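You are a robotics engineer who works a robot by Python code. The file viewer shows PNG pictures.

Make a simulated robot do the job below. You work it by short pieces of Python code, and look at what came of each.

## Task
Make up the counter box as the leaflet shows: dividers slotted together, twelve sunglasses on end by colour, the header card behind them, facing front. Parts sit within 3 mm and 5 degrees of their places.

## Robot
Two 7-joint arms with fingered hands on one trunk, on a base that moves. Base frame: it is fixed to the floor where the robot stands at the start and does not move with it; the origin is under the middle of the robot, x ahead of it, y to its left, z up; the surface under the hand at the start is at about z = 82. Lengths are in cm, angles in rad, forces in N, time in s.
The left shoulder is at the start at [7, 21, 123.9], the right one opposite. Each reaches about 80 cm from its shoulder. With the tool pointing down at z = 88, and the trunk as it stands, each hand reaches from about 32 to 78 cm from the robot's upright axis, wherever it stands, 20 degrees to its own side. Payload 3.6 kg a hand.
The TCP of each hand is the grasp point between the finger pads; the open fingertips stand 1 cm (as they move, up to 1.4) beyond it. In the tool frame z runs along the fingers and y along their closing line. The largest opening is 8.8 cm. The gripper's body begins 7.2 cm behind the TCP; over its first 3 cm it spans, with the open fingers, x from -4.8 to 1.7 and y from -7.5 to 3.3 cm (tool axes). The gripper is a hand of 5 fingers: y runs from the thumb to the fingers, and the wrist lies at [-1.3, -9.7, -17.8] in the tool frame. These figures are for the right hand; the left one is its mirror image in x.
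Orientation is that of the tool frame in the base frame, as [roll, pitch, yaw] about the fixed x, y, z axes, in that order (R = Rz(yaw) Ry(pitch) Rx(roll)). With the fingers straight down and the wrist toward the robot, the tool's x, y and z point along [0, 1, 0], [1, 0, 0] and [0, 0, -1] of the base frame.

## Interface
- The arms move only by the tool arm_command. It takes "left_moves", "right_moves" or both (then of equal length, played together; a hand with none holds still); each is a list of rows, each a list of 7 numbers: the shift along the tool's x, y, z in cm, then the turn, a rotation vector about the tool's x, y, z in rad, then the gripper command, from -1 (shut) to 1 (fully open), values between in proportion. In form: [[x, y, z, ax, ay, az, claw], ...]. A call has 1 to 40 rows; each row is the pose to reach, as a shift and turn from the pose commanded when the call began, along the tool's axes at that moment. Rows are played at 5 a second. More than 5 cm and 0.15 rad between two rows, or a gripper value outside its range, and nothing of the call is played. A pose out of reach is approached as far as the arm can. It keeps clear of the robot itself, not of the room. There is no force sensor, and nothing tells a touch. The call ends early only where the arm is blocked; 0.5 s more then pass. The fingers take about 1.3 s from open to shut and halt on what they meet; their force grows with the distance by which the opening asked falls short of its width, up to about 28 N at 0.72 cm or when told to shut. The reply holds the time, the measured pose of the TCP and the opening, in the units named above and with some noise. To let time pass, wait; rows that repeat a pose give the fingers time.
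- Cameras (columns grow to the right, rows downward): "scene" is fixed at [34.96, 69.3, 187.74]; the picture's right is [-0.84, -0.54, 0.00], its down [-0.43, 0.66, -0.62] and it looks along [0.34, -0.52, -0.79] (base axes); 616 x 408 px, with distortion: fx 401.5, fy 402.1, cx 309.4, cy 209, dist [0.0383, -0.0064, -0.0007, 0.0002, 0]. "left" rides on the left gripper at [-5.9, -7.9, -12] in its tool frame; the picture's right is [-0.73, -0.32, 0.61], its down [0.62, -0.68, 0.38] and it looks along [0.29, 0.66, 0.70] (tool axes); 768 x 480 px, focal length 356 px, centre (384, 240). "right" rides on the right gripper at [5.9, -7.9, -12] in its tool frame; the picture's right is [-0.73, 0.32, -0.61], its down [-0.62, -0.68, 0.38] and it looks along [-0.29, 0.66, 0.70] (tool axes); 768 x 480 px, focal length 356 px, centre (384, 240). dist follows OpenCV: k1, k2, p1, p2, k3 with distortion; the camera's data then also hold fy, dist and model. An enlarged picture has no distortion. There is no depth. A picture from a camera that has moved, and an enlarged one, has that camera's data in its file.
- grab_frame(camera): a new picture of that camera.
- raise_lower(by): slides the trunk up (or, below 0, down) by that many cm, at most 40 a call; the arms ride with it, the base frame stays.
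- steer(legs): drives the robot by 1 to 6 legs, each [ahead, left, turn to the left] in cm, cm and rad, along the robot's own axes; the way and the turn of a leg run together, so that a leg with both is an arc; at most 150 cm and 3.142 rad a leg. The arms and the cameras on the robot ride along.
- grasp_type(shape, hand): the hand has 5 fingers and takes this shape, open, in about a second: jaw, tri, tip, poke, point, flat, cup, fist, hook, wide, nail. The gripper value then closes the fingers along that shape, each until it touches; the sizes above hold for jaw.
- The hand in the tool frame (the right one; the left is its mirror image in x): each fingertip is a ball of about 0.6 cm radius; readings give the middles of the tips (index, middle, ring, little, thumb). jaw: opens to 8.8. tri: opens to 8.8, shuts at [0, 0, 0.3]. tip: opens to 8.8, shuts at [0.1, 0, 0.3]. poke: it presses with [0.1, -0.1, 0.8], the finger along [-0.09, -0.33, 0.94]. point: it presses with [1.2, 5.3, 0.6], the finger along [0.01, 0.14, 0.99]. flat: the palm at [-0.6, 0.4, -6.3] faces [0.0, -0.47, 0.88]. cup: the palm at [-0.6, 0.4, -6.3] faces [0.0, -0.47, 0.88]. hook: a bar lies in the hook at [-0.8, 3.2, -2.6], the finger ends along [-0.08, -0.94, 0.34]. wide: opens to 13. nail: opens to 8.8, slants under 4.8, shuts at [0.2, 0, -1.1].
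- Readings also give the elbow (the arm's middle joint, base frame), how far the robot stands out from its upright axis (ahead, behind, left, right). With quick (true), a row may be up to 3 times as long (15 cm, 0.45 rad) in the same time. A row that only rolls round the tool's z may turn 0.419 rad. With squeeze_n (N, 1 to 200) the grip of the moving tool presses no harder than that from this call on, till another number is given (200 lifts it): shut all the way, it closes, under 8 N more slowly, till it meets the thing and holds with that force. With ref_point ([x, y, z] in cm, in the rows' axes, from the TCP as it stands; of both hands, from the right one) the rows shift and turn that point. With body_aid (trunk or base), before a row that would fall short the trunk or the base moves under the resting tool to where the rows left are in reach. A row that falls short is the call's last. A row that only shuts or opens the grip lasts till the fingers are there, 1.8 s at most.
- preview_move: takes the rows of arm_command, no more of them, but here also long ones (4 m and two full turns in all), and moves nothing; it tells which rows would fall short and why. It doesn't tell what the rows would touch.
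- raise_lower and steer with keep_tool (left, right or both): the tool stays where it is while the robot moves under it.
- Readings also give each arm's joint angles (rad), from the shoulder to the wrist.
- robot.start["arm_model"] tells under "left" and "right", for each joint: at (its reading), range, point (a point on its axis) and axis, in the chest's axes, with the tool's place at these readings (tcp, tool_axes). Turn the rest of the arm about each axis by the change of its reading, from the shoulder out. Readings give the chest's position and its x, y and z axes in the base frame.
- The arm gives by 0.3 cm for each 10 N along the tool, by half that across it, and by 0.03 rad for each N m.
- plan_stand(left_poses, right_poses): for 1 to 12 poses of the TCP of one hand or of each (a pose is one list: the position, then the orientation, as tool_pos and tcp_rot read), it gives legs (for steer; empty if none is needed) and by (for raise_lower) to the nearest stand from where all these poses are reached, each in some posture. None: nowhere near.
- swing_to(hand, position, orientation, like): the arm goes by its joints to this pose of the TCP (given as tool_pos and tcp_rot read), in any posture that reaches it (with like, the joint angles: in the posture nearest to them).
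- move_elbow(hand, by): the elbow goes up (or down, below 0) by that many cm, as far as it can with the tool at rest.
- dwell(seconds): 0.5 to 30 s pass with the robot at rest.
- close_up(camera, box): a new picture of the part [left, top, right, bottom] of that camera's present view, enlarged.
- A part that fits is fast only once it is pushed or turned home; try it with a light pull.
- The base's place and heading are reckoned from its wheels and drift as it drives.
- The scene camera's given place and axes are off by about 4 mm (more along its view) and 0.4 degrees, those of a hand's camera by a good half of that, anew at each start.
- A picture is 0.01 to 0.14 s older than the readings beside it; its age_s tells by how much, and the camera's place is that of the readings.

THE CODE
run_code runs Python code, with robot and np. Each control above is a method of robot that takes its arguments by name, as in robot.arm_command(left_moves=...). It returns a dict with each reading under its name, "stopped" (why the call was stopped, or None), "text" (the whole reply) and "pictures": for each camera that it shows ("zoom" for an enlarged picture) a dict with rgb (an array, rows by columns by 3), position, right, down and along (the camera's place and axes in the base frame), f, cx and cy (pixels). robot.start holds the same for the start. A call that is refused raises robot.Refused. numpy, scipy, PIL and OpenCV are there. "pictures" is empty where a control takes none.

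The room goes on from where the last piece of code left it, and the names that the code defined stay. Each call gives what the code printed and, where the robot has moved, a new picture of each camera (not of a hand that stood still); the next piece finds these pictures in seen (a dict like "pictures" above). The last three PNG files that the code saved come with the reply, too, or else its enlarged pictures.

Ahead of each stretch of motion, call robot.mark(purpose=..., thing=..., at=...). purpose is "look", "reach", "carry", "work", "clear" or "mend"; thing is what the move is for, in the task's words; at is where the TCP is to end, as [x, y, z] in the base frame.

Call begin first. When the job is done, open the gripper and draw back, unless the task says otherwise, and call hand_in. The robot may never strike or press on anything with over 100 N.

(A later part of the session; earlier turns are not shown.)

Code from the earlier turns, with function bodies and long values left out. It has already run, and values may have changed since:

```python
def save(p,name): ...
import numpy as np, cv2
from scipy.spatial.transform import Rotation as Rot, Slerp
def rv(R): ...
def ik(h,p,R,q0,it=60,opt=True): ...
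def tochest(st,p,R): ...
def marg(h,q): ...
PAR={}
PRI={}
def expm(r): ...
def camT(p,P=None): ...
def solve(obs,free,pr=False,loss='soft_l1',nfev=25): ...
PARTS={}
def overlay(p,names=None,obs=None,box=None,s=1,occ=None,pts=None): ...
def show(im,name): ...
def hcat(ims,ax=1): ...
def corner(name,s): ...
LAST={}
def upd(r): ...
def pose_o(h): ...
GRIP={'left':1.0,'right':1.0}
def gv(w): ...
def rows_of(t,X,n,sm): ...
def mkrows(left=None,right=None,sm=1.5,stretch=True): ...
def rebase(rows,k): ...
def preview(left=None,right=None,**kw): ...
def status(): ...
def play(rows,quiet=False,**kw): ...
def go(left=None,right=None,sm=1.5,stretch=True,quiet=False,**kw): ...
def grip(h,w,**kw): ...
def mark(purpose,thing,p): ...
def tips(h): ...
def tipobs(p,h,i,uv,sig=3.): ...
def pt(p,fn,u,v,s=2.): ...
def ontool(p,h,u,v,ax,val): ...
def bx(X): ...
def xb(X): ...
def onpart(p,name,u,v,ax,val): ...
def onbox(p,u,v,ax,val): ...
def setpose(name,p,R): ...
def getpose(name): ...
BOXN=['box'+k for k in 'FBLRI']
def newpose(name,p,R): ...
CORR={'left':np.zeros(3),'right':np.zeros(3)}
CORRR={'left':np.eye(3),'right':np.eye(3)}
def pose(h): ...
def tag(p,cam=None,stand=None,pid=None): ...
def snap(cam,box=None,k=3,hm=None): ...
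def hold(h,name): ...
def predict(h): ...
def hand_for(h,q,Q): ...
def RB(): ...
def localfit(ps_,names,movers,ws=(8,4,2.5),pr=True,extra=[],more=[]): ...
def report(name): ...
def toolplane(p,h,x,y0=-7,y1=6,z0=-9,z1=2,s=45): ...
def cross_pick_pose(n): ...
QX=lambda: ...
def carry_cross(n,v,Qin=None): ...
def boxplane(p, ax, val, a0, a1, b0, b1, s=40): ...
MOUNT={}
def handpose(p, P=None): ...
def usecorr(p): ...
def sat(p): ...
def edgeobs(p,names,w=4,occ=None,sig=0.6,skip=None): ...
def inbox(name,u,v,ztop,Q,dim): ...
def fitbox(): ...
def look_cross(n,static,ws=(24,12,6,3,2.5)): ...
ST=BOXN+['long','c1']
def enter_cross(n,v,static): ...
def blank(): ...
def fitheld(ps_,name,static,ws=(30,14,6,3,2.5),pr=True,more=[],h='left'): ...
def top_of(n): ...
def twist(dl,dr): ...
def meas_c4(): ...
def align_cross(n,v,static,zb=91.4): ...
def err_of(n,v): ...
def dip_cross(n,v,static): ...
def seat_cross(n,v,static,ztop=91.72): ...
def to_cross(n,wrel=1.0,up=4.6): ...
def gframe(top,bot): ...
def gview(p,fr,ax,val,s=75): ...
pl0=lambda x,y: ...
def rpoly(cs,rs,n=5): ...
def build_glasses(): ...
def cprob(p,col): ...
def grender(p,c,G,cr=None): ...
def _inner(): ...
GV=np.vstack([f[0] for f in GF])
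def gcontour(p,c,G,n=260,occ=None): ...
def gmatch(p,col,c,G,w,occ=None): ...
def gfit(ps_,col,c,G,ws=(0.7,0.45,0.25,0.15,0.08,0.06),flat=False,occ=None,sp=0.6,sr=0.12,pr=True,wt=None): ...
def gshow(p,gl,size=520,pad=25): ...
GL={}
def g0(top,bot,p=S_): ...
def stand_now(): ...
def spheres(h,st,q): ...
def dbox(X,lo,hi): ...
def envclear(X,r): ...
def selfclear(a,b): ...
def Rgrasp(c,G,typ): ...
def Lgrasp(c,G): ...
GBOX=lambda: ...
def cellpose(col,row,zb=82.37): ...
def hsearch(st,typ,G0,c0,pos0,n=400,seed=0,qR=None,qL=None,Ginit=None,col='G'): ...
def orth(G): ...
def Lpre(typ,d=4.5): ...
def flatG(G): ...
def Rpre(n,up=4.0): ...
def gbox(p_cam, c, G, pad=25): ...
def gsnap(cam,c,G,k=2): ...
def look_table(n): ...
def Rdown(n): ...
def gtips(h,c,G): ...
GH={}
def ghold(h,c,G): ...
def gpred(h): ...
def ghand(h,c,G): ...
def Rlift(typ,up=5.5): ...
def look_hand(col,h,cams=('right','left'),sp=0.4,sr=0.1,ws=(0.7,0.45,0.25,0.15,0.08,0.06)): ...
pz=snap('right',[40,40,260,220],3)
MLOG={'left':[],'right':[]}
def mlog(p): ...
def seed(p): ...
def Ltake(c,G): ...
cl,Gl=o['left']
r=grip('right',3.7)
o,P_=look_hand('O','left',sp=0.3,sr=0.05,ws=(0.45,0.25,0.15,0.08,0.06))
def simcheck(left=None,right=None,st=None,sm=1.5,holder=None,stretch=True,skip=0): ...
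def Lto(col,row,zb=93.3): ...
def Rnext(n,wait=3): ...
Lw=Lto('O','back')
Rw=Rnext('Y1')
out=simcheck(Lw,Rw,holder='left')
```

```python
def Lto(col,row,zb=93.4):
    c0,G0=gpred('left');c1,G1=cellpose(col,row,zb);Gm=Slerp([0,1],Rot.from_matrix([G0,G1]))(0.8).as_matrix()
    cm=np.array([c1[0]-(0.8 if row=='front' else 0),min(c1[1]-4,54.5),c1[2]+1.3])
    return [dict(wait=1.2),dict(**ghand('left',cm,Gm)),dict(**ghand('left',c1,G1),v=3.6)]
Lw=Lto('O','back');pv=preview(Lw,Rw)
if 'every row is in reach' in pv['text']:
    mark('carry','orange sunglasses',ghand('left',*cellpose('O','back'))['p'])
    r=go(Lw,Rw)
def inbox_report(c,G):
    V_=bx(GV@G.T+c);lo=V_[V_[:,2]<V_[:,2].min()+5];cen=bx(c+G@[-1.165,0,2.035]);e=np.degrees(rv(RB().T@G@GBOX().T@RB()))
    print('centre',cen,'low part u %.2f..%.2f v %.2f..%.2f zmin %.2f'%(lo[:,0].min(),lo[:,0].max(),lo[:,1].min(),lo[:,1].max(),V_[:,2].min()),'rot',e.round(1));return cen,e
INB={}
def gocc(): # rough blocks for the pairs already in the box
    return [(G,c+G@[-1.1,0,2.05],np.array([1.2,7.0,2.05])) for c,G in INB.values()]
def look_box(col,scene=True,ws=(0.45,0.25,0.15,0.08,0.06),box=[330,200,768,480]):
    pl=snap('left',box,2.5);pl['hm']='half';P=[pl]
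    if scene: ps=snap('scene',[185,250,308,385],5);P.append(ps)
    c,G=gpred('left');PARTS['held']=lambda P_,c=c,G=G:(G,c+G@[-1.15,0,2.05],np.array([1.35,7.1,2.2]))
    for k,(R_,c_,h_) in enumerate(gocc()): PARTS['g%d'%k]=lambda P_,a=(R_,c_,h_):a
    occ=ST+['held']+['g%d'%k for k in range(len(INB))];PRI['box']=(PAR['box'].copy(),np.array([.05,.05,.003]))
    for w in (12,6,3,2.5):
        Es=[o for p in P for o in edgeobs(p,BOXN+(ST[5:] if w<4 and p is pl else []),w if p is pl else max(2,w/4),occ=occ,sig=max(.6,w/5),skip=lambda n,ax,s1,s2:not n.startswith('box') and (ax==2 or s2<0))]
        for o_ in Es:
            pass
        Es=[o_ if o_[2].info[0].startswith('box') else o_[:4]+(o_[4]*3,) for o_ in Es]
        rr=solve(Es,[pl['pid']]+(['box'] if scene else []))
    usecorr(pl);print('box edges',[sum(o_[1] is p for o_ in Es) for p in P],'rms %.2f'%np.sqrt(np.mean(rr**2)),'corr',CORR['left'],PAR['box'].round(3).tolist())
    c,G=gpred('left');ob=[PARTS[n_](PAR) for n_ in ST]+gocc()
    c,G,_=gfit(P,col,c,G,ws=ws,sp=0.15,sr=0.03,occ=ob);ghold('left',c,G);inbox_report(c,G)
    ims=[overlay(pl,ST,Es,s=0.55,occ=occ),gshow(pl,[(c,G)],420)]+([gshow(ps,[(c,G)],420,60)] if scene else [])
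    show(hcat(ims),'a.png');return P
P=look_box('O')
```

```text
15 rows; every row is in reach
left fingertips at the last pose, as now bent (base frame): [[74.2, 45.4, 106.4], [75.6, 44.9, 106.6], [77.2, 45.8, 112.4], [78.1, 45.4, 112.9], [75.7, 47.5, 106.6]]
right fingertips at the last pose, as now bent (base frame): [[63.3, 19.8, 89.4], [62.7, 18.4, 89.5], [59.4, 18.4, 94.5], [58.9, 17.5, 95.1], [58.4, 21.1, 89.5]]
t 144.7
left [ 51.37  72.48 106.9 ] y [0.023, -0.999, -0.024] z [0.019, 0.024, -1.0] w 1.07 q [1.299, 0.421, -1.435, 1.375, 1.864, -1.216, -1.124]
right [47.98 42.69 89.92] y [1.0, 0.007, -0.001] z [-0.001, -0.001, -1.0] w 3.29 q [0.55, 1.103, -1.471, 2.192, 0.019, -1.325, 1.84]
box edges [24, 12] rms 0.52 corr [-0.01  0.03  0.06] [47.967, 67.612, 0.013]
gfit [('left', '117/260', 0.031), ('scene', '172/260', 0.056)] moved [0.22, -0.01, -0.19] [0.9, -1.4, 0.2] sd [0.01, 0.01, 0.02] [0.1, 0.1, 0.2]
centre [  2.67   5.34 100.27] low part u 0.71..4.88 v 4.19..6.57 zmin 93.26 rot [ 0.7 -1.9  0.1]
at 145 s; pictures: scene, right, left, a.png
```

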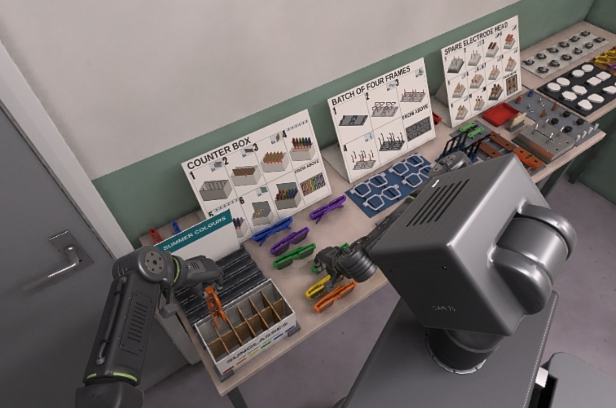

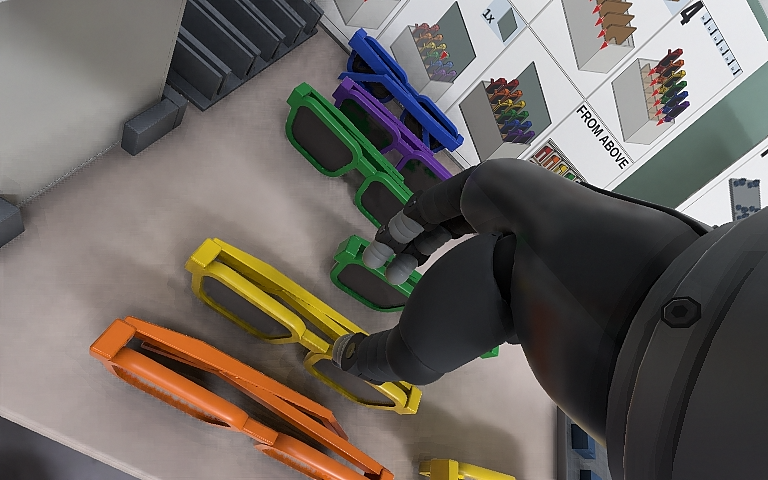

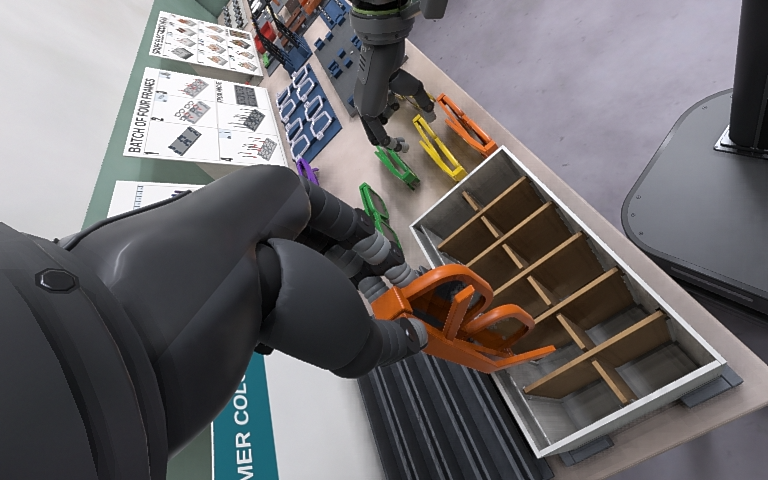

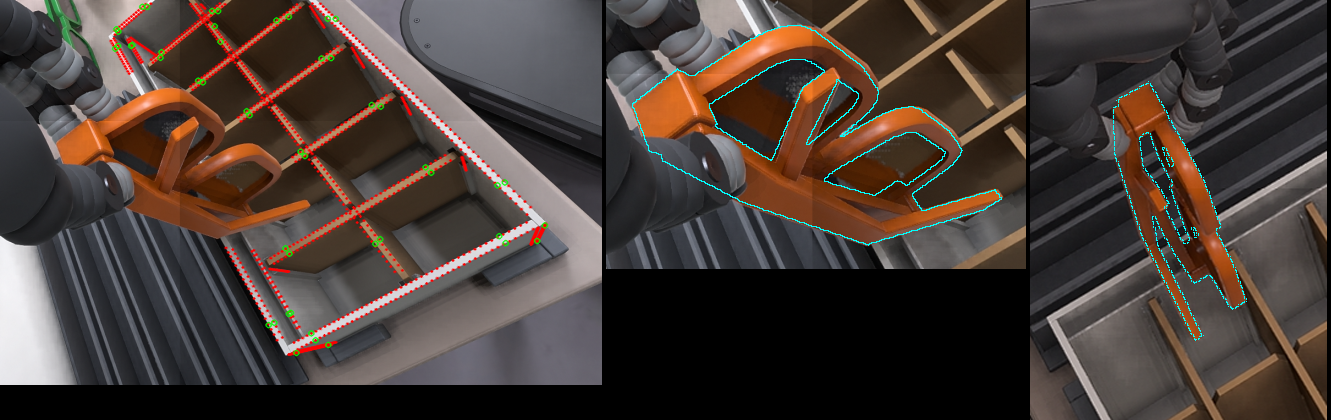

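```python
import inspect
status()
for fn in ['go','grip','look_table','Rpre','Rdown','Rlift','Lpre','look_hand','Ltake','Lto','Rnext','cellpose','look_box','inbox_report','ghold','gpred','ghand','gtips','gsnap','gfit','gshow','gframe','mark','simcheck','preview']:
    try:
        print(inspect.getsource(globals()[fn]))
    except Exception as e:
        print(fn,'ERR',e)
```

```text
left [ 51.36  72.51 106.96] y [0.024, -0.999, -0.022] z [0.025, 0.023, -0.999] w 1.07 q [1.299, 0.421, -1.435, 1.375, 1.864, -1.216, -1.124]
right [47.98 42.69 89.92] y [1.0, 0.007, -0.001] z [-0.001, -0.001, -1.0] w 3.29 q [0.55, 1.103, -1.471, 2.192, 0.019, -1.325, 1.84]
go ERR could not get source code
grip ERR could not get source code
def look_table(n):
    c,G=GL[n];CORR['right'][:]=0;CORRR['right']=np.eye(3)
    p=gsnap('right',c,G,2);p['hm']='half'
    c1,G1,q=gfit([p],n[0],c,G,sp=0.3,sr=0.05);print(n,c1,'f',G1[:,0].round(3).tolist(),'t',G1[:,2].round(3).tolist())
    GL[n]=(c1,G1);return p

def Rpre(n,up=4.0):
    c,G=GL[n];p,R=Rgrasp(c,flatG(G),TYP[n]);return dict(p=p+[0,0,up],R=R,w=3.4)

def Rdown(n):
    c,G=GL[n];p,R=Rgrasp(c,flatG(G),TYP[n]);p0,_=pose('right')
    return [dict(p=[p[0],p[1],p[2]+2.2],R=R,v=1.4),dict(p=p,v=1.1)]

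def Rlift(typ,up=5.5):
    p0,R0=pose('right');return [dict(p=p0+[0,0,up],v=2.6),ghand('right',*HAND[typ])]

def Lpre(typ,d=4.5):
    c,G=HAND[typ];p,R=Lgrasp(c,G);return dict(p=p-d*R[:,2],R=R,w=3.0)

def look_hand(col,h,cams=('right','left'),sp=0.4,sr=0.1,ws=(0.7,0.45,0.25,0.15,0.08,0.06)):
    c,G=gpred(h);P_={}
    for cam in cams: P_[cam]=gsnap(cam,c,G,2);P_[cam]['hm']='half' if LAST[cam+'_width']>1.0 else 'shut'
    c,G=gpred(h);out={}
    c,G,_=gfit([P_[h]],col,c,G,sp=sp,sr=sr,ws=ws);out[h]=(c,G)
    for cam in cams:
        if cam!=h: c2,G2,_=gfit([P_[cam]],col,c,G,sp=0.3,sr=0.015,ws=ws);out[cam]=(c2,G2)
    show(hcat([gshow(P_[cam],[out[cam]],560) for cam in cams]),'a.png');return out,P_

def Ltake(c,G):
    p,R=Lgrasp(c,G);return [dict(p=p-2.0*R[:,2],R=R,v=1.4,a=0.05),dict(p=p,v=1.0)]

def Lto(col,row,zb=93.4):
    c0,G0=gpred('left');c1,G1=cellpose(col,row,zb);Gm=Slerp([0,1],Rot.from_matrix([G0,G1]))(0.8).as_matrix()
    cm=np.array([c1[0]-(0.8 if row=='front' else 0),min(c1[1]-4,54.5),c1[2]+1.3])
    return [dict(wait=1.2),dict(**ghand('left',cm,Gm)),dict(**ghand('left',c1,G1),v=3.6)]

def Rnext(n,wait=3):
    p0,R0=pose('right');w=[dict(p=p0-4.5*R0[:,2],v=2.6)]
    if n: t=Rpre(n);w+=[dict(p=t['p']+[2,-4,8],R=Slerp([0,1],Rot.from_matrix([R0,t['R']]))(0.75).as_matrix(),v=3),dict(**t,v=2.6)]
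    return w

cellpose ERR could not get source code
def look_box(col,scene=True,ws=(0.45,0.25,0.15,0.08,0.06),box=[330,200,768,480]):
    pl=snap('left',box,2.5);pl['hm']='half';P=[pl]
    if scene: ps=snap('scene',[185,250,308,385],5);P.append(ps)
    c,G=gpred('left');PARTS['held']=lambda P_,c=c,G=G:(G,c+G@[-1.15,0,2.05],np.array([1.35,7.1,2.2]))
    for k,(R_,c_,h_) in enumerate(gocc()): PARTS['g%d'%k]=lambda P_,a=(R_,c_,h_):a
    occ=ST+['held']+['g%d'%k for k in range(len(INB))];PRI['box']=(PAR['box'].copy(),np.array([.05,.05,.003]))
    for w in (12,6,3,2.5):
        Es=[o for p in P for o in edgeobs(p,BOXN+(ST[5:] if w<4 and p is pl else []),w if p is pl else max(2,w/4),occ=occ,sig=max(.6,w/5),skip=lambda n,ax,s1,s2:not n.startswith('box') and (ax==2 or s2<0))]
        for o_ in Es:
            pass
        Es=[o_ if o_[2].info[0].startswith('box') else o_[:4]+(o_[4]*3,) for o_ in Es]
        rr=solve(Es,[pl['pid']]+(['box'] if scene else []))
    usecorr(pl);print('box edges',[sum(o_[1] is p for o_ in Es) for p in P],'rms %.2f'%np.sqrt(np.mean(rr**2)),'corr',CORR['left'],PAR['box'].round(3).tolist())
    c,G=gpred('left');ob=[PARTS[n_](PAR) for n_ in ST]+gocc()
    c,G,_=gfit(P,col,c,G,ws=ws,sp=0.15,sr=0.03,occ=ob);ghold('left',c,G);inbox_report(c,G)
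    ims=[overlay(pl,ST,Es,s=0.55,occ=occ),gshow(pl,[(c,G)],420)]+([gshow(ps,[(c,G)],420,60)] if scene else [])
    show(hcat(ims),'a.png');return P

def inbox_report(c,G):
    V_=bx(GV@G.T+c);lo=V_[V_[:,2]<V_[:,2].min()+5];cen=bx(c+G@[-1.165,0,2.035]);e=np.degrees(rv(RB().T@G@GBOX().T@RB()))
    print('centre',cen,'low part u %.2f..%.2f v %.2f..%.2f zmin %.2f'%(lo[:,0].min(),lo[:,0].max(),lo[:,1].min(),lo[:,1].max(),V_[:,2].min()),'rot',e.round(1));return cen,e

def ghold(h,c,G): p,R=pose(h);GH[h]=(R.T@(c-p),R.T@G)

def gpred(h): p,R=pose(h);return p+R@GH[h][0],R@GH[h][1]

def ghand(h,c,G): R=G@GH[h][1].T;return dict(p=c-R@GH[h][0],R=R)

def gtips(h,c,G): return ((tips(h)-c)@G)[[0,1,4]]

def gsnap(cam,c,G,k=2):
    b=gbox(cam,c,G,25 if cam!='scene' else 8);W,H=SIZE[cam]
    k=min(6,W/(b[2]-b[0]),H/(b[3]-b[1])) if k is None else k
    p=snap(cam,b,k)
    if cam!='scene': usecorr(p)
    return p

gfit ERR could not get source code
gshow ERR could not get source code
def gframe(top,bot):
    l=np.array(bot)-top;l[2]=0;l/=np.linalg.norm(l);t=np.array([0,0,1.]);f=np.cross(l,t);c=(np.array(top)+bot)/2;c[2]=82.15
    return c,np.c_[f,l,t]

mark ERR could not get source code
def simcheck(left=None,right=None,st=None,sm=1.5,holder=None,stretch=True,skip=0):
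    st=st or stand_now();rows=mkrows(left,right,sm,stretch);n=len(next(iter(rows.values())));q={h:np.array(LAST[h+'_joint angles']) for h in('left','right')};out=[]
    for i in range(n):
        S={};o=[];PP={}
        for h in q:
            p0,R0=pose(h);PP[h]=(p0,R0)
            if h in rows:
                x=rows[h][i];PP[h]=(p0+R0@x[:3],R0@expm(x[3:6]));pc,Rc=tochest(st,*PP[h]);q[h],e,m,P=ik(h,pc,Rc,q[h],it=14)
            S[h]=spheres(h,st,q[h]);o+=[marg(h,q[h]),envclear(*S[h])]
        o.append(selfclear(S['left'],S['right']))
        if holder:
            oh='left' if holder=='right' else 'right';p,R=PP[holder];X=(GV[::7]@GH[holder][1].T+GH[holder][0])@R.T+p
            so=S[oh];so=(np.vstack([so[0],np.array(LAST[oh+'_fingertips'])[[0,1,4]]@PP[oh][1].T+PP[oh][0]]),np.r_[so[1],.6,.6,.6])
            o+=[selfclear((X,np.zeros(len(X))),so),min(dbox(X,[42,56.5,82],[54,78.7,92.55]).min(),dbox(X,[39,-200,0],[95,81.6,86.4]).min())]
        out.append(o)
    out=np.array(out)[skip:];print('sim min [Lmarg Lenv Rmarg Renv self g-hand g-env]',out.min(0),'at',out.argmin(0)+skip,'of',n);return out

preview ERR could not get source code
at 145 s; pictures: none, as the robot has not moved
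```

```python
p=look_table('Y1'); im1=gshow(p,[GL['Y1']],480)
P=look_box('O')
save(im1,'b.png') if not hasattr(im1,'save') else im1.save('b.png')
print(cellpose('O','back',92.8)); print(GBOX())
import types
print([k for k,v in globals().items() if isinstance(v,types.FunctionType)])
```

```text
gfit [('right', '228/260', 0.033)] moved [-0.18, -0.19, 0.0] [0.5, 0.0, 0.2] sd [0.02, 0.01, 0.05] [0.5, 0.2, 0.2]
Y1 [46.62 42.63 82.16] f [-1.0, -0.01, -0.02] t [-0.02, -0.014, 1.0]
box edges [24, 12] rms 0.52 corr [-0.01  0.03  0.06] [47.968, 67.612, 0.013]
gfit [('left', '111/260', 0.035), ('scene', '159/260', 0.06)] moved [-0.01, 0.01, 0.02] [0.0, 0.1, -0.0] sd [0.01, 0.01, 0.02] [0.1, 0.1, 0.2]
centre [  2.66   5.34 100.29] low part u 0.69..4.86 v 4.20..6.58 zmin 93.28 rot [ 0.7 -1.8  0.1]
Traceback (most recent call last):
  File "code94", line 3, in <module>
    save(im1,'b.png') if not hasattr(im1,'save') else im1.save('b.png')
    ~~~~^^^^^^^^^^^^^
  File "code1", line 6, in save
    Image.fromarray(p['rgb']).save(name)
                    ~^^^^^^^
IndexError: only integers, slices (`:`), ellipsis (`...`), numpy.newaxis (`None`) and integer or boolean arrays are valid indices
at 145 s; pictures: a.png
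```

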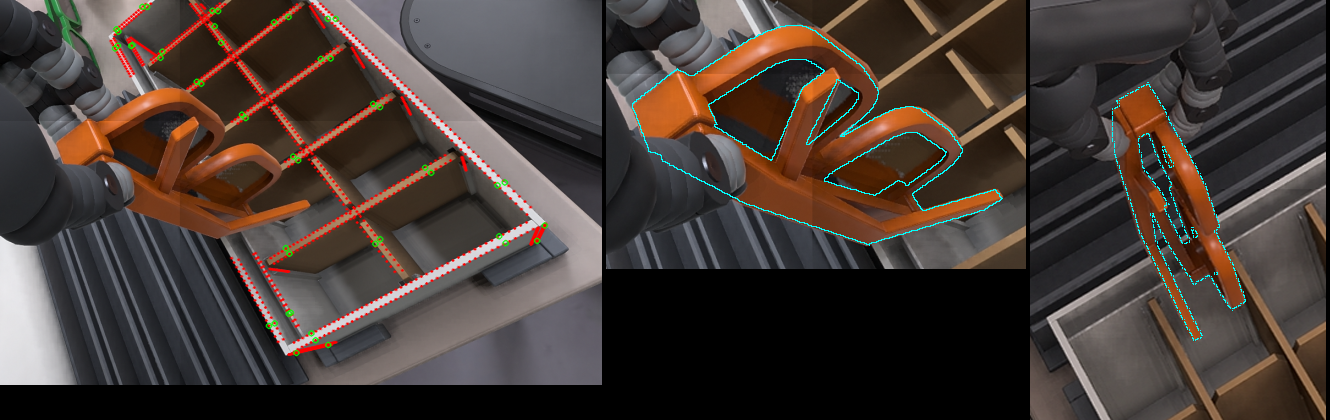

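```python
show(im1,'b.png')
print(cellpose('O','back',92.8)); print(GBOX())
import types
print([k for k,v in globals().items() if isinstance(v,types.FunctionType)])
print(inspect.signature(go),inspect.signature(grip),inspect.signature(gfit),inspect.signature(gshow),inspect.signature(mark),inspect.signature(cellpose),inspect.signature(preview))
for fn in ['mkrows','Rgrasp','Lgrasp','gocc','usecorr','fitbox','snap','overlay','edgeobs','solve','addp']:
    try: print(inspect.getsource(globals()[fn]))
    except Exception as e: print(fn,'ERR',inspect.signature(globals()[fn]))
print(GV.min(0),GV.max(0))
```

```text
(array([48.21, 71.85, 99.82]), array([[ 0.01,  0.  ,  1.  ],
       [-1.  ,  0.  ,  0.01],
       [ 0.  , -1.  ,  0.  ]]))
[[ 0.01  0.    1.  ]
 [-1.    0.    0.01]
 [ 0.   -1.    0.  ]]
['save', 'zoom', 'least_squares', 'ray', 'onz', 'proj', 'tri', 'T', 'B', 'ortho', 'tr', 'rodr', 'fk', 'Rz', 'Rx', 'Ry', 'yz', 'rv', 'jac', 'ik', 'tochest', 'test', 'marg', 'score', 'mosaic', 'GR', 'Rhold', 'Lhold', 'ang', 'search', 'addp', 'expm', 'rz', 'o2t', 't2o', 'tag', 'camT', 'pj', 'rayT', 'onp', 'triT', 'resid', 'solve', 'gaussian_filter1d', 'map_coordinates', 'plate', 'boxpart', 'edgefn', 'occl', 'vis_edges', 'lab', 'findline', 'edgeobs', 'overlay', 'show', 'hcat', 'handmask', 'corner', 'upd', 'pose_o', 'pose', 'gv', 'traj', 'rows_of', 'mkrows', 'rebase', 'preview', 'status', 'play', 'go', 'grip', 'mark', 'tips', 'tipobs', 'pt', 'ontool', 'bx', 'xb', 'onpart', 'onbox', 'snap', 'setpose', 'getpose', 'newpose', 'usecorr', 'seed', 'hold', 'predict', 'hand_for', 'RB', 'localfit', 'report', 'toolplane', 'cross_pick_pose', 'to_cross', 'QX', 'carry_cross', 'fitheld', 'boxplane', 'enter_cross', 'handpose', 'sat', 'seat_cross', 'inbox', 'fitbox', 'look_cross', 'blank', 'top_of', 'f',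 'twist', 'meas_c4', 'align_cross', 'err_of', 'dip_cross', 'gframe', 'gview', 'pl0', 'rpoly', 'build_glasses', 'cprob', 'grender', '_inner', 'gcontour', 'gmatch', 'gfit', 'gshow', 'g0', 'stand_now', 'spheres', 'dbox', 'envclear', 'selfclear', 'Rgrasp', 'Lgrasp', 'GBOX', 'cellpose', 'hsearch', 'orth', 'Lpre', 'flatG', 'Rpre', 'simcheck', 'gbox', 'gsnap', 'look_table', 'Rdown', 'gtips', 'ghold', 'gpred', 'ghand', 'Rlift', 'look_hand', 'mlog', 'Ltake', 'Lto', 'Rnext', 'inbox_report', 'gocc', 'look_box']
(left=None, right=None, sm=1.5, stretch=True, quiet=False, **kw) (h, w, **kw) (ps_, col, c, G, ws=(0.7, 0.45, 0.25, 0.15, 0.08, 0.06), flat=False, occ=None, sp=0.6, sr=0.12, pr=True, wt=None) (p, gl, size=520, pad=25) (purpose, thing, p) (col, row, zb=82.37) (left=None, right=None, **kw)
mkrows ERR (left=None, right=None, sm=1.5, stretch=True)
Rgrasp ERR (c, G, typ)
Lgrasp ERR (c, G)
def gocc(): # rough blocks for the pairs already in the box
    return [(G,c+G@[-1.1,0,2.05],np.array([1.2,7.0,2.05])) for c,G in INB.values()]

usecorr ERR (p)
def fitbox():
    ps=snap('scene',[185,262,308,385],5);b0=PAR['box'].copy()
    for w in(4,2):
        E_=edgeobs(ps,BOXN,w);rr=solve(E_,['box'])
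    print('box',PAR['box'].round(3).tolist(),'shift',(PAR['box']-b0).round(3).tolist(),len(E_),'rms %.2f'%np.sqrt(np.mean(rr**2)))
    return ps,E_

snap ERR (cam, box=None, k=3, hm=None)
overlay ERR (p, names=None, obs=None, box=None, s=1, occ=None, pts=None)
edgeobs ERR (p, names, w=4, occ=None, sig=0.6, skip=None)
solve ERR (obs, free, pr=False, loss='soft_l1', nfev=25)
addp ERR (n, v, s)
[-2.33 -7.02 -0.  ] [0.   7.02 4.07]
at 145 s; pictures: b.png
```

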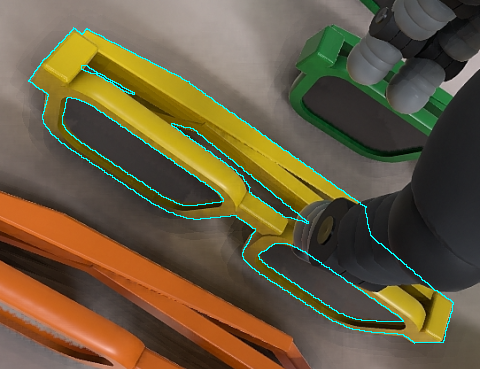

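```python
def Lins(col,row,zb=82.5):
    return [dict(**ghand('left',*cellpose(col,row,92.6)),v=1.0,a=0.04),dict(**ghand('left',*cellpose(col,row,90.3)),v=1.2),dict(**ghand('left',*cellpose(col,row,zb+1.2)),v=2.2),dict(**ghand('left',*cellpose(col,row,zb)),v=0.8)]
L=Lins('O','back');R=Rdown('Y1')
preview(L,R);simcheck(L,R)
mark('carry','orange sunglasses into the back orange cell (right hand reaches the yellow pair)',L[-1]['p'])
go(L,R)
P=look_box('O')
```

```text
9 rows; every row is in reach
left fingertips at the last pose, as now bent (base frame): [[74.1, 45.6, 95.7], [75.5, 45.1, 95.8], [77.3, 46.0, 101.6], [78.2, 45.6, 102.0], [75.6, 47.6, 95.8]]
right fingertips at the last pose, as now bent (base frame): [[62.9, 20.0, 85.2], [62.4, 18.6, 85.3], [59.1, 18.5, 90.3], [58.6, 17.6, 90.8], [58.2, 21.1, 85.3]]
sim min [Lmarg Lenv Rmarg Renv self g-hand g-env] [ 0.25  1.03  0.1   0.68 20.84] at [0 8 0 8 8] of 9
t 146.9
left [51.   72.73 96.23] y [0.024, -1.0, -0.009] z [-0.003, 0.009, -1.0] w 1.07 q [1.129, 0.332, -1.477, 1.145, 1.841, -1.134, -1.326]
right [47.73 42.86 85.57] y [1.0, 0.007, -0.001] z [-0.001, -0.001, -1.0] w 3.29 q [0.49, 1.031, -1.487, 2.053, -0.059, -1.253, 1.881]
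box edges [11, 12] rms 0.76 corr [0.   0.03 0.29] [47.968, 67.612, 0.013]
gfit [('left', '81/260', 0.034), ('scene', '125/260', 0.064)] moved [0.05, -0.02, 0.03] [0.0, -0.2, -0.1] sd [0.02, 0.01, 0.02] [0.1, 0.2, 0.3]
centre [ 2.17  5.46 89.84] low part u 0.14..4.23 v 4.30..6.64 zmin 82.82 rot [ 0.1 -0.3 -0.1]
at 147 s; pictures: scene, right, left, a.png
```

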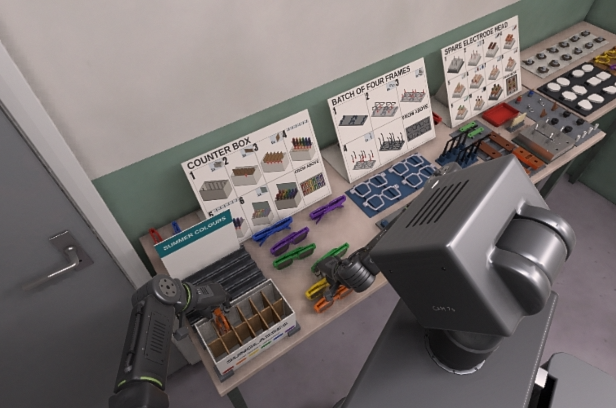

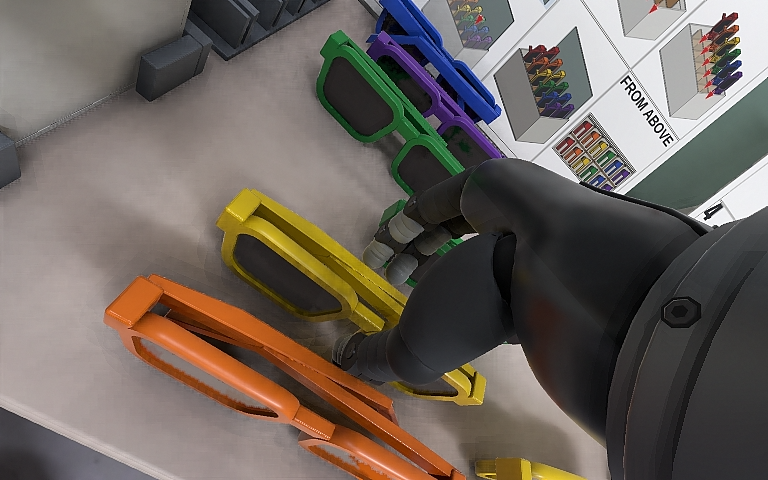

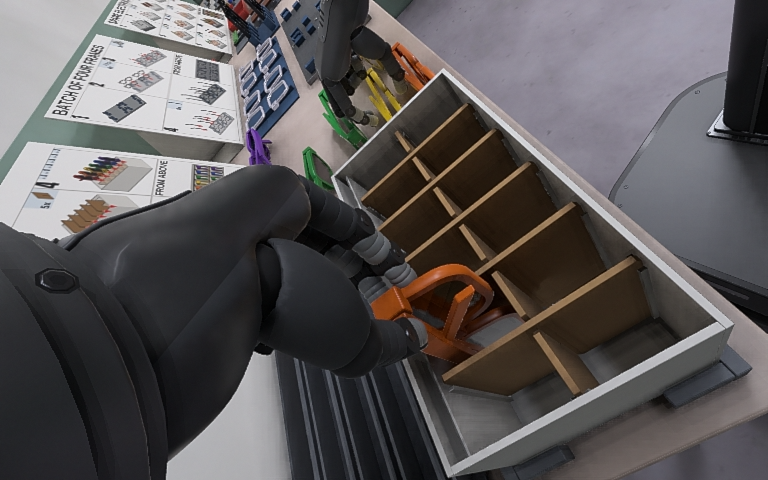

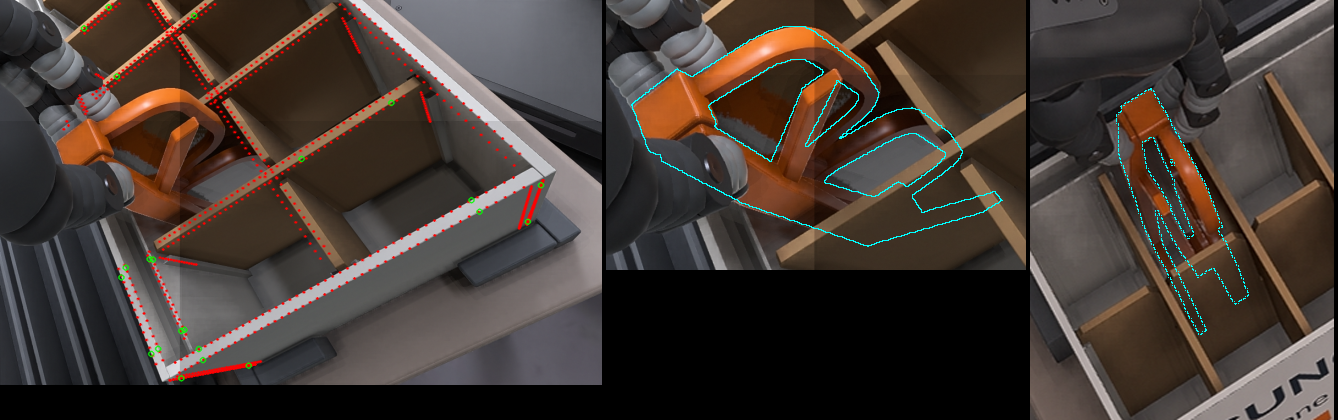

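```python
pl=snap('left',[330,100,768,480],2);pl['hm']='half'
print(PAR[pl['pid']],PRI[pl['pid']],CORR['left'],rv(CORRR['left']), LAST['left_tool_pos'] if 'left_tool_pos' in LAST else list(LAST.keys()))
show(overlay(pl,ST,None,s=1.0),'a.png')
print({k:np.round(v,3).tolist() for k,v in PAR.items() if k in ('left','right','scene','box','cam_left','cam_right') or not k[0] in 'pq'})
```

```text
[-0.13 -0.19 -0.34  0.   -0.    0.  ] (array([0., 0., 0., 0., 0., 0.]), array([0.12, 0.12, 0.12, 0.  , 0.  , 0.  ])) [0.   0.03 0.29] [ 0. -0. -0.] [75.04, 46.44, 96.17]
{'he_left': [-0.08, -0.002, -0.28, 0.001, -0.003, 0.002], 'he_right': [0.069, 0.304, -0.336, -0.001, 0.001, 0.001], 'he_scene': [-0.099, -0.071, 0.331, 0.003, 0.001, -0.002], 'st0': [0.0, 0.0, 0.0], 'st1': [0.07, 0.632, -0.003], 'PcTL': [71.339, 78.617, 101.938], 'PcTR': [71.479, 57.51, 102.157], 'PcBL': [71.599, 78.492, 96.821], 'PcBR': [71.741, 57.32, 96.981], 'PbBL': [53.663, 78.665, 92.24], 'PbBR': [54.054, 56.77, 92.153], 'PbFR': [42.341, 56.479, 92.293], 'Ptab': [94.85, 81.47, 81.95], 'PrackBL': [73.922, 79.766, 81.904], 'PrackFL': [56.609, 79.629, 82.327], 'Po1': [61.558, 19.462, 86.792], 'Plf': [75.817, 20.157, 81.918], 'box': [47.968, 67.612, 0.013], 'boxd': [11.802, 21.885, 92.508, 0.284, 0.613, 0.816, 0.117], 'ztab': [82.15], 'dl': [0.298, 21.185, 9.421], 'dc': [0.295, 10.367, 9.394], 'dk': [0.266, 21.082, 19.9], 'long': [68.718, 67.826, 91.783, -0.001, 0.002, 0.012], 'card': [71.539, 67.867, 102.391, 0.0, -0.034, 0.012], 'c1': [58.279, 61.893, 91.813, -0.001, -0.001, 0.013], 'c2': [61.782, 61.941, 91.799, -0.001, -0.002, 0.012], 'c3': [58.135, 73.491, 91.79, 0.0, -0.001, 0.013], 'c4': [61.638, 73.537, 91.786, -0.0, -0.002, 0.013], 'c5': [65.144, 73.584, 91.777, -0.001, -0.001, 0.013], 'long@1': [47.548, 67.65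, 103.265, -0.013, -0.262, -0.018], 'long@2': [47.676, 67.475, 102.511, -0.003, -0.025, 0.028], 'long@3': [47.707, 67.559, 99.679, -0.003, 0.0, 0.016], 'long@4': [47.681, 67.438, 91.713, 0.003, -0.008, 0.016], 'long@5': [47.721, 67.571, 91.78, 0.0, 0.0, 0.013], 'c1@6': [47.921, 60.608, 102.753, -0.008, -0.034, -1.661], 'c1@7': [47.785, 60.568, 99.443, -0.006, -0.028, -1.551], 'c1@8': [47.779, 60.529, 99.448, -0.006, -0.026, -1.549], 'c1@9': [47.679, 60.443, 99.464, -0.006, -0.004, -1.557], 'c1@10': [47.756, 60.324, 99.592, -0.002, 0.0, -1.549], 'c1@11': [47.913, 60.28, 91.747, 0.0, 0.01, -1.551], 'c1@12': [48.018, 60.398, 91.703, -0.001, 0.008, -1.546], 'c2@13': [47.808, 63.936, 102.915, 0.001, 0.002, -1.559], 'c2@14': [47.904, 63.57, 102.93, 0.012, 0.053, -1.511], 'c2@15': [47.771, 63.948, 99.464, 0.004, -0.004, -1.554], 'c2@16': [47.813, 63.952, 99.424, 0.005, -0.004, -1.555], 'c2@17': [47.646, 63.748, 91.789, -0.006, 0.0, -1.563], 'c2@18': [47.712, 63.802, 91.779, -0.001, -0.009, -1.558], 'c3@19': [47.738, 67.435, 102.566, -0.0, 0.006, -1.559], 'c3@20': [47.924, 67.609, 101.826, 0.024, 0.008, -1.546], 'c3@21': [47.965, 67.039, 102.659, 0.023, 0.002, -1.432], 'c3@22': [47.531, 67.499, 99.807, -0.004, 0.001, -1.561], 'c3@23': [47.584, 67.438, 99.78, 0.009, 0.003, -1.569], 'c3@24': [47.874, 67.315, 91.664, 0.004, -0.005, -1.56], 'c3@25': [47.744, 67.503, 91.729, -0.004, -0.016, -1.574], 'c4@26': [47.685, 71.107, 102.866, 0.001, 0.002, -1.558], 'c4@27': [47.804, 70.832, 102.788, -0.008, 0.139, -1.521], 'c4@28': [47.558, 70.941, 100.007, 0.007, -0.001, -1.557], 'c4@29': [47.573, 71.147, 100.246, -0.002, -0.017, -1.602], 'c4@30': [47.46, 71.003, 100.897, 0.002, 0.003, -1.559], 'c4@31': [47.709, 71.049, 100.302, 0.007, -0.006, -1.595], 'c4@32': [47.541, 71.302, 100.237, -0.001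, -0.02, -1.595], 'c4@33': [47.609, 71.22, 100.241, 0.002, -0.009, -1.592], 'c4@34': [47.712, 71.321, 100.184, 0.008, 0.0, -1.542], 'c4@35': [47.622, 71.078, 101.0, 0.0, 0.0, -1.55], 'c4@36': [47.667, 71.141, 101.001, 0.013, 0.019, -1.555], 'c4@37': [47.665, 71.04, 101.109, 0.014, 0.016, -1.539], 'c4@38': [47.556, 71.156, 100.705, 0.002, 0.002, -1.547], 'c4@39': [47.618, 71.236, 100.75, 0.001, 0.001, -1.56], 'c4@40': [47.592, 71.423, 99.946, -0.001, -0.002, -1.552], 'c4@41': [47.628, 71.356, 99.93, -0.001, -0.007, -1.551], 'c4@42': [47.459, 71.268, 91.833, -0.006, -0.005, -1.555], 'c4@43': [47.45, 71.266, 91.793, 0.005, -0.024, -1.559], 'c5@44': [47.273, 74.95, 102.88, 0.002, 0.001, -1.557], 'c5@45': [47.627, 74.926, 103.008, -0.003, 0.04, -1.598], 'c5@46': [47.643, 74.775, 100.994, -0.005, 0.005, -1.554], 'c5@47': [47.502, 74.751, 100.941, -0.006, 0.007, -1.559], 'c5@48': [47.544, 74.824, 100.055, 0.001, 0.001, -1.56], 'c5@49': [47.561, 74.768, 100.184, 0.002, -0.001, -1.55], 'c5@50': [47.359, 74.758, 100.571, -0.001, -0.002, -1.567], 'c5@51': [47.288, 74.794, 100.471, 0.03, 0.017, -1.573], 'c5@52': [47.542, 74.804, 100.555, 0.005, -0.003, -1.564], 'c5@53': [47.547, 74.816, 100.612, -0.01, 0.001, -1.57], 'c5@54': [47.52, 74.777, 99.77, 0.004, -0.006, -1.554], 'c5@55': [47.591, 74.816, 99.849, -0.015, 0.002, -1.554], 'c5@56': [47.546, 74.774, 91.882, -0.008, 0.005, -1.566], 'c5@57': [47.513, 74.838, 91.794, -0.0, -0.014, -1.566]}
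at 147 s; pictures: a.png
```

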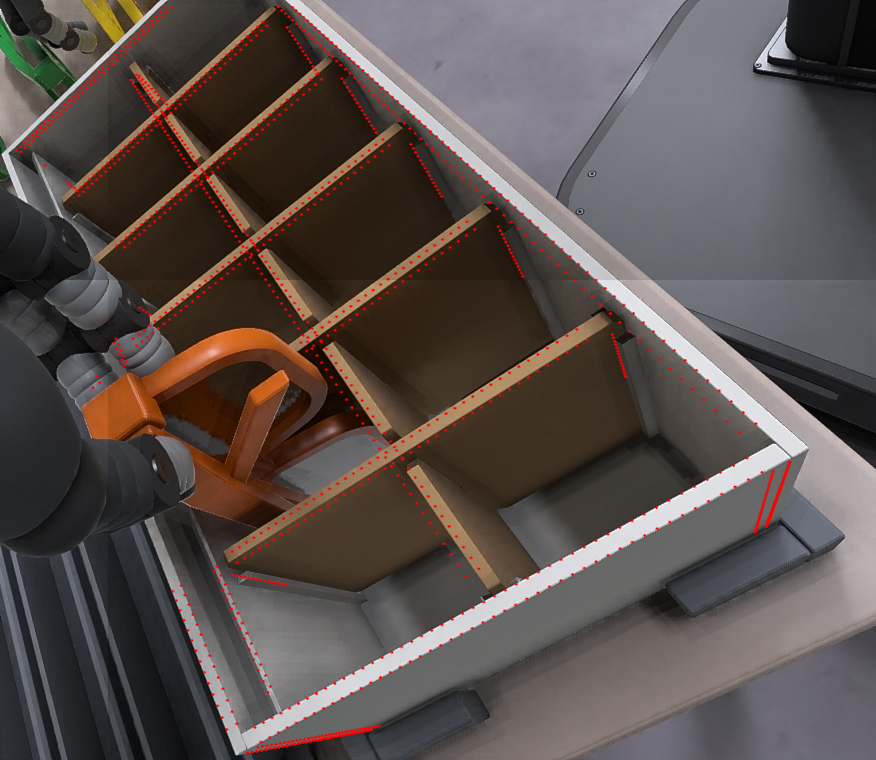

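```python
CORR['left'][:]=0;CORRR['left']=np.eye(3)
pl=snap('left',[330,100,768,480],2);pl['hm']='half'
print(PAR[pl['pid']])
im0=overlay(pl,ST,None,s=0.8)
c,G=gpred('left');PARTS['held']=lambda P_,c=c,G=G:(G,c+G@[-1.15,0,2.05],np.array([1.35,7.1,2.2]))
occ=ST+['held']
for w in (8,5,3,2.5):
    Es=edgeobs(pl,BOXN+ST[6:],w,occ=occ,sig=max(.6,w/5),skip=lambda n,ax,s1,s2:(ax==2 or s2<0))
    rr=solve(Es,[pl['pid']]);print(len(Es),np.sqrt(np.mean(rr**2)),PAR[pl['pid']].round(3))
show(hcat([im0,overlay(pl,ST,Es,s=0.8,occ=occ)]),'a.png');print(ST,BOXN)
```

```text
[ 0.01 -0.1  -0.11  0.    0.   -0.  ]
18 1.8190114059415587 [-0.08 -0.03 -0.05 -0.   -0.   -0.  ]
20 0.7384577690475438 [-0.07  0.04  0.01  0.   -0.   -0.  ]
20 1.2045846153920516 [-0.09  0.06  0.02  0.    0.   -0.  ]
20 1.1551884571689999 [-0.08  0.06  0.02  0.   -0.   -0.  ]
['boxF', 'boxB', 'boxL', 'boxR', 'boxI', 'long', 'c1', 'c2', 'c3', 'c4', 'c5'] ['boxF', 'boxB', 'boxL', 'boxR', 'boxI']
at 147 s; pictures: a.png
```

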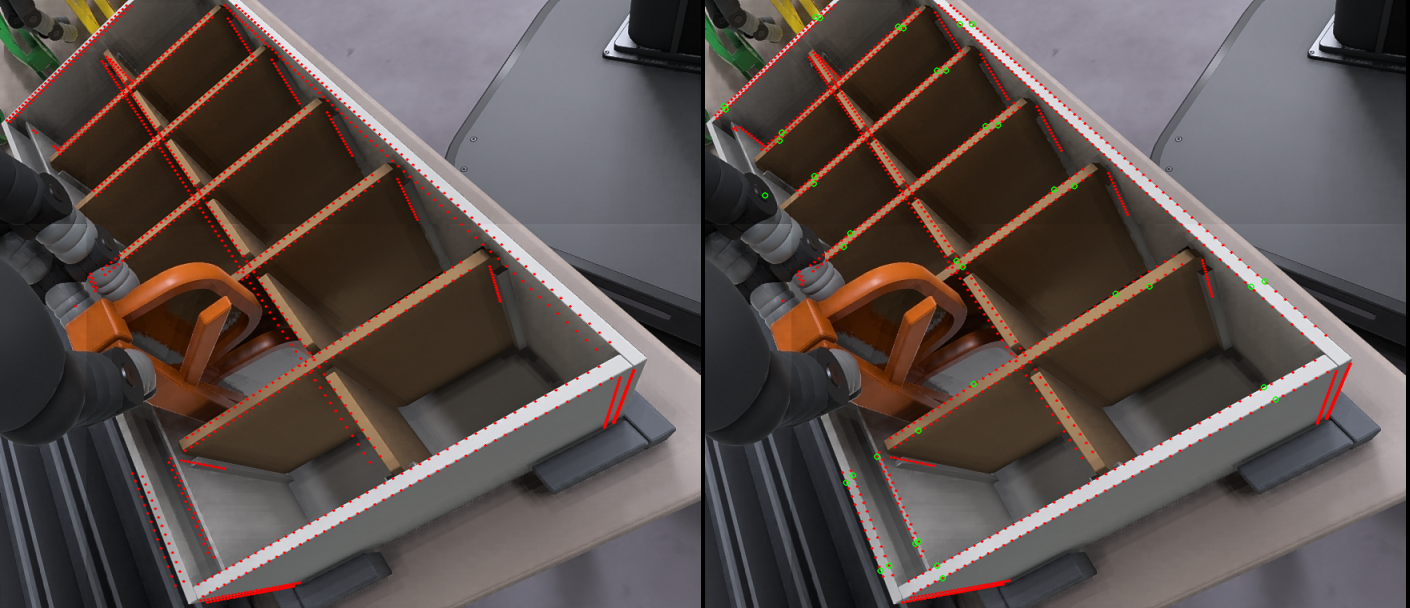

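```python
def look_box(col,scene=True,ws=(0.45,0.25,0.15,0.08,0.06),box=[330,100,768,480],wins=(8,5,3,2.5)):
    CORR['left'][:]=0;CORRR['left']=np.eye(3)
    pl=snap('left',box,2);pl['hm']='half';P=[pl]
    if scene: ps=snap('scene',[185,250,308,385],5);P.append(ps)
    c,G=gpred('left');PARTS['held']=lambda P_,c=c,G=G:(G,c+G@[-1.15,0,2.05],np.array([1.35,7.1,2.2]))
    for k,(R_,c_,h_) in enumerate(gocc()): PARTS['g%d'%k]=lambda P_,a=(R_,c_,h_):a
    occ=ST+['held']+['g%d'%k for k in range(len(INB))];PRI['box']=(PAR['box'].copy(),np.array([.05,.05,.003]))
    for w in wins:
        Es=edgeobs(pl,BOXN+ST[6:],w,occ=occ,sig=max(.6,w/5),skip=lambda n,ax,s1,s2:(ax==2 or s2<0))
        Es=[o_ if o_[2].info[0].startswith('box') else o_[:4]+(o_[4]*2.5,) for o_ in Es]
        if scene: Es+=edgeobs(ps,BOXN,max(2,w/3),occ=occ,sig=max(.6,w/5))
        rr=solve(Es,[pl['pid']]+(['box'] if scene else []))
    usecorr(pl);print('box edges',[sum(o_[1] is p for o_ in Es) for p in P],'rms %.2f'%np.sqrt(np.mean(rr**2)),'corr',CORR['left'],PAR['box'].round(3).tolist())
    c,G=gpred('left');ob=[PARTS[n_](PAR) for n_ in ST]+gocc()
    c,G,_=gfit(P,col,c,G,ws=ws,sp=0.15,sr=0.03,occ=ob);ghold('left',c,G);inbox_report(c,G)
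    ims=[overlay(pl,ST,Es,s=0.55,occ=occ),gshow(pl,[(c,G)],420)]+([gshow(ps,[(c,G)],420,60)] if scene else [])
    show(hcat(ims),'a.png');return P
P=look_box('O');status()
```

```text
box edges [20, 12] rms 0.56 corr [ 0.21 -0.01 -0.1 ] [47.967, 67.612, 0.013]
gfit [('left', '90/260', 0.025), ('scene', '112/260', 0.067)] moved [-0.01, 0.02, 0.05] [0.0, -0.1, 0.3] sd [0.02, 0.01, 0.02] [0.1, 0.3, 0.3]
centre [ 2.36  5.43 89.5 ] low part u 0.34..4.43 v 4.26..6.60 zmin 82.48 rot [ 0.1 -0.4  0.2]
left [51.22 72.68 96.07] y [0.022, -1.0, -0.012] z [-0.006, 0.012, -1.0] w 1.07 q [1.129, 0.332, -1.477, 1.145, 1.841, -1.134, -1.326]
right [47.73 42.86 85.57] y [1.0, 0.007, -0.001] z [-0.001, -0.001, -1.0] w 3.29 q [0.49, 1.031, -1.487, 2.053, -0.059, -1.253, 1.881]
at 147 s; pictures: a.png
```

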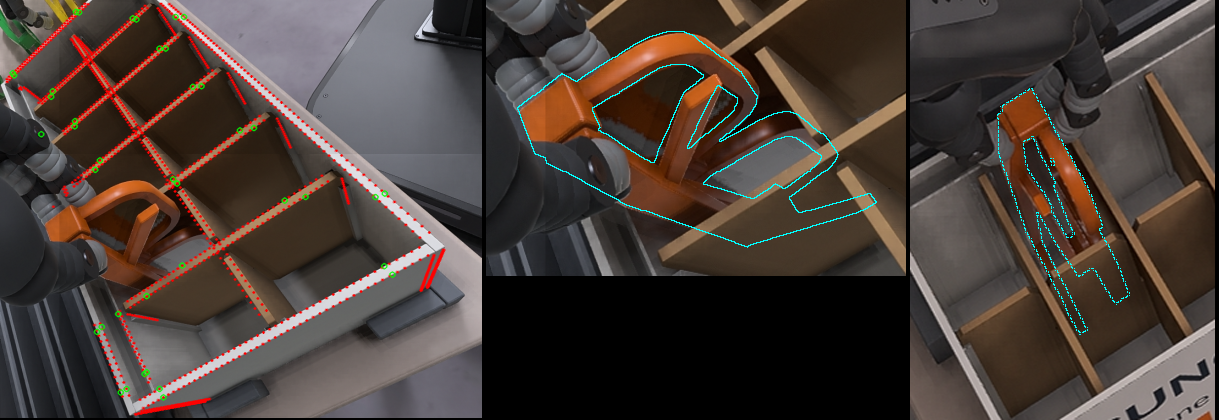

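```python
import dis
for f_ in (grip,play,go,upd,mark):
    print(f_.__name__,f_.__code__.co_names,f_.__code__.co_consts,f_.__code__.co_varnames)
print(GRIP,gv(2.4),gv(0))
dis.dis(grip)
```

```text
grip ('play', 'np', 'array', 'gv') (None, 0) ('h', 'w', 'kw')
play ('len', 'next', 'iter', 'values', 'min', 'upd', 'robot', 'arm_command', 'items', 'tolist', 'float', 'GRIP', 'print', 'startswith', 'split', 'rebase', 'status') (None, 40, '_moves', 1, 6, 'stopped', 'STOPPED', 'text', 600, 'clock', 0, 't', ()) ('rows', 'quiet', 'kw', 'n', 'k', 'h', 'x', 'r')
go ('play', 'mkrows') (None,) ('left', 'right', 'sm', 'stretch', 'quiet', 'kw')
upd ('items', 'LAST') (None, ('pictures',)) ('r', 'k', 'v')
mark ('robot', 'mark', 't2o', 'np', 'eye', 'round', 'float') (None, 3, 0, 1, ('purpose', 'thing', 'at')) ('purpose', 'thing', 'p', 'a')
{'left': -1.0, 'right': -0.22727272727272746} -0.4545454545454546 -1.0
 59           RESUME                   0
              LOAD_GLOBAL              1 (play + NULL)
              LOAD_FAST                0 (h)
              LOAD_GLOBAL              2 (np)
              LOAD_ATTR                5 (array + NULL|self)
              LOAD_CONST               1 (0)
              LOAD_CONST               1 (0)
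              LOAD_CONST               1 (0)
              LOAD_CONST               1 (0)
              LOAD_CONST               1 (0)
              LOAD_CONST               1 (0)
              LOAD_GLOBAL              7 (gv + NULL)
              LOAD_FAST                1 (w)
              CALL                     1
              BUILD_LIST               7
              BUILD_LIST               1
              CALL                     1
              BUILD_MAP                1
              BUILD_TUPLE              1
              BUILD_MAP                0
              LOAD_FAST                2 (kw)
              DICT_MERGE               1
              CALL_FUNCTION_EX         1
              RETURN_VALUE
at 147 s; pictures: none, as the robot has not moved
```

```python
def grip2(wl,wr,**kw): return play({'left':np.array([[0]*6+[gv(wl)]]),'right':np.array([[0]*6+[gv(wr)]])},**kw)
cO,GO=gpred('left')
mark('reach','yellow sunglasses (left hand lets go of the orange pair)',pose('right')[0])
grip2(2.6,0,squeeze_n=8)
def look_released(n,c,G,sp=0.4,sr=0.08):
    pl=gsnap('left',c,G,2);pl['hm']='half';ps=snap('scene',[185,250,308,385],5)
    ob=[PARTS[n_](PAR) for n_ in ST]+[(G_,c_+G_@[-1.1,0,2.05],np.array([1.2,7.0,2.05])) for k,(c_,G_) in INB.items() if k!=n]
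    c,G,_=gfit([pl,ps],n[0],c,G,sp=sp,sr=sr,occ=ob);inbox_report(c,G);INB[n]=(c,G)
    return [gshow(pl,[(c,G)],420),gshow(ps,[(c,G)],420,60)]
def look_grasp(n):
    c,G=GL[n];p=gsnap('right',c,G,2);p['hm']='shut'
    c,G,_=gfit([p],n[0],c,G,sp=0.3,sr=0.08);ghold('right',c,G);print('tips in glasses frame',gtips('right',c,G).round(2).tolist());return [gshow(p,[(c,G)],420)]
show(hcat(look_released('O2',cO,GO)+look_grasp('Y1')),'a.png')
```

```text
t 148.6
left [51.24 72.69 96.08] y [0.022, -1.0, -0.014] z [-0.006, 0.014, -1.0] w 2.53 q [1.129, 0.332, -1.477, 1.145, 1.84, -1.134, -1.326]
right [47.74 42.87 85.59] y [1.0, 0.007, 0.002] z [0.002, -0.001, -1.0] w 1.42 q [0.49, 1.031, -1.487, 2.053, -0.059, -1.255, 1.881]
gfit [('left', '102/260', 0.029), ('scene', '135/260', 0.056)] moved [-0.21, -0.13, -0.14] [0.1, -4.8, -1.1] sd [0.02, 0.01, 0.02] [0.1, 0.3, 0.3]
centre [ 2.15  5.32 89.32] low part u 0.29..4.69 v 4.12..6.52 zmin 82.38 rot [ 0.1 -5.2 -0.9]
gfit [('right', '236/260', 0.03)] moved [-0.06, 0.09, 0.01] [-0.7, 1.9, 1.8] sd [0.02, 0.01, 0.03] [0.3, 0.2, 0.2]
tips in glasses frame [[-2.46, -0.95, 2.96], [-2.55, 0.45, 3.06], [0.48, -0.19, 3.07]]
at 149 s; pictures: scene, right, left, a.png
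```

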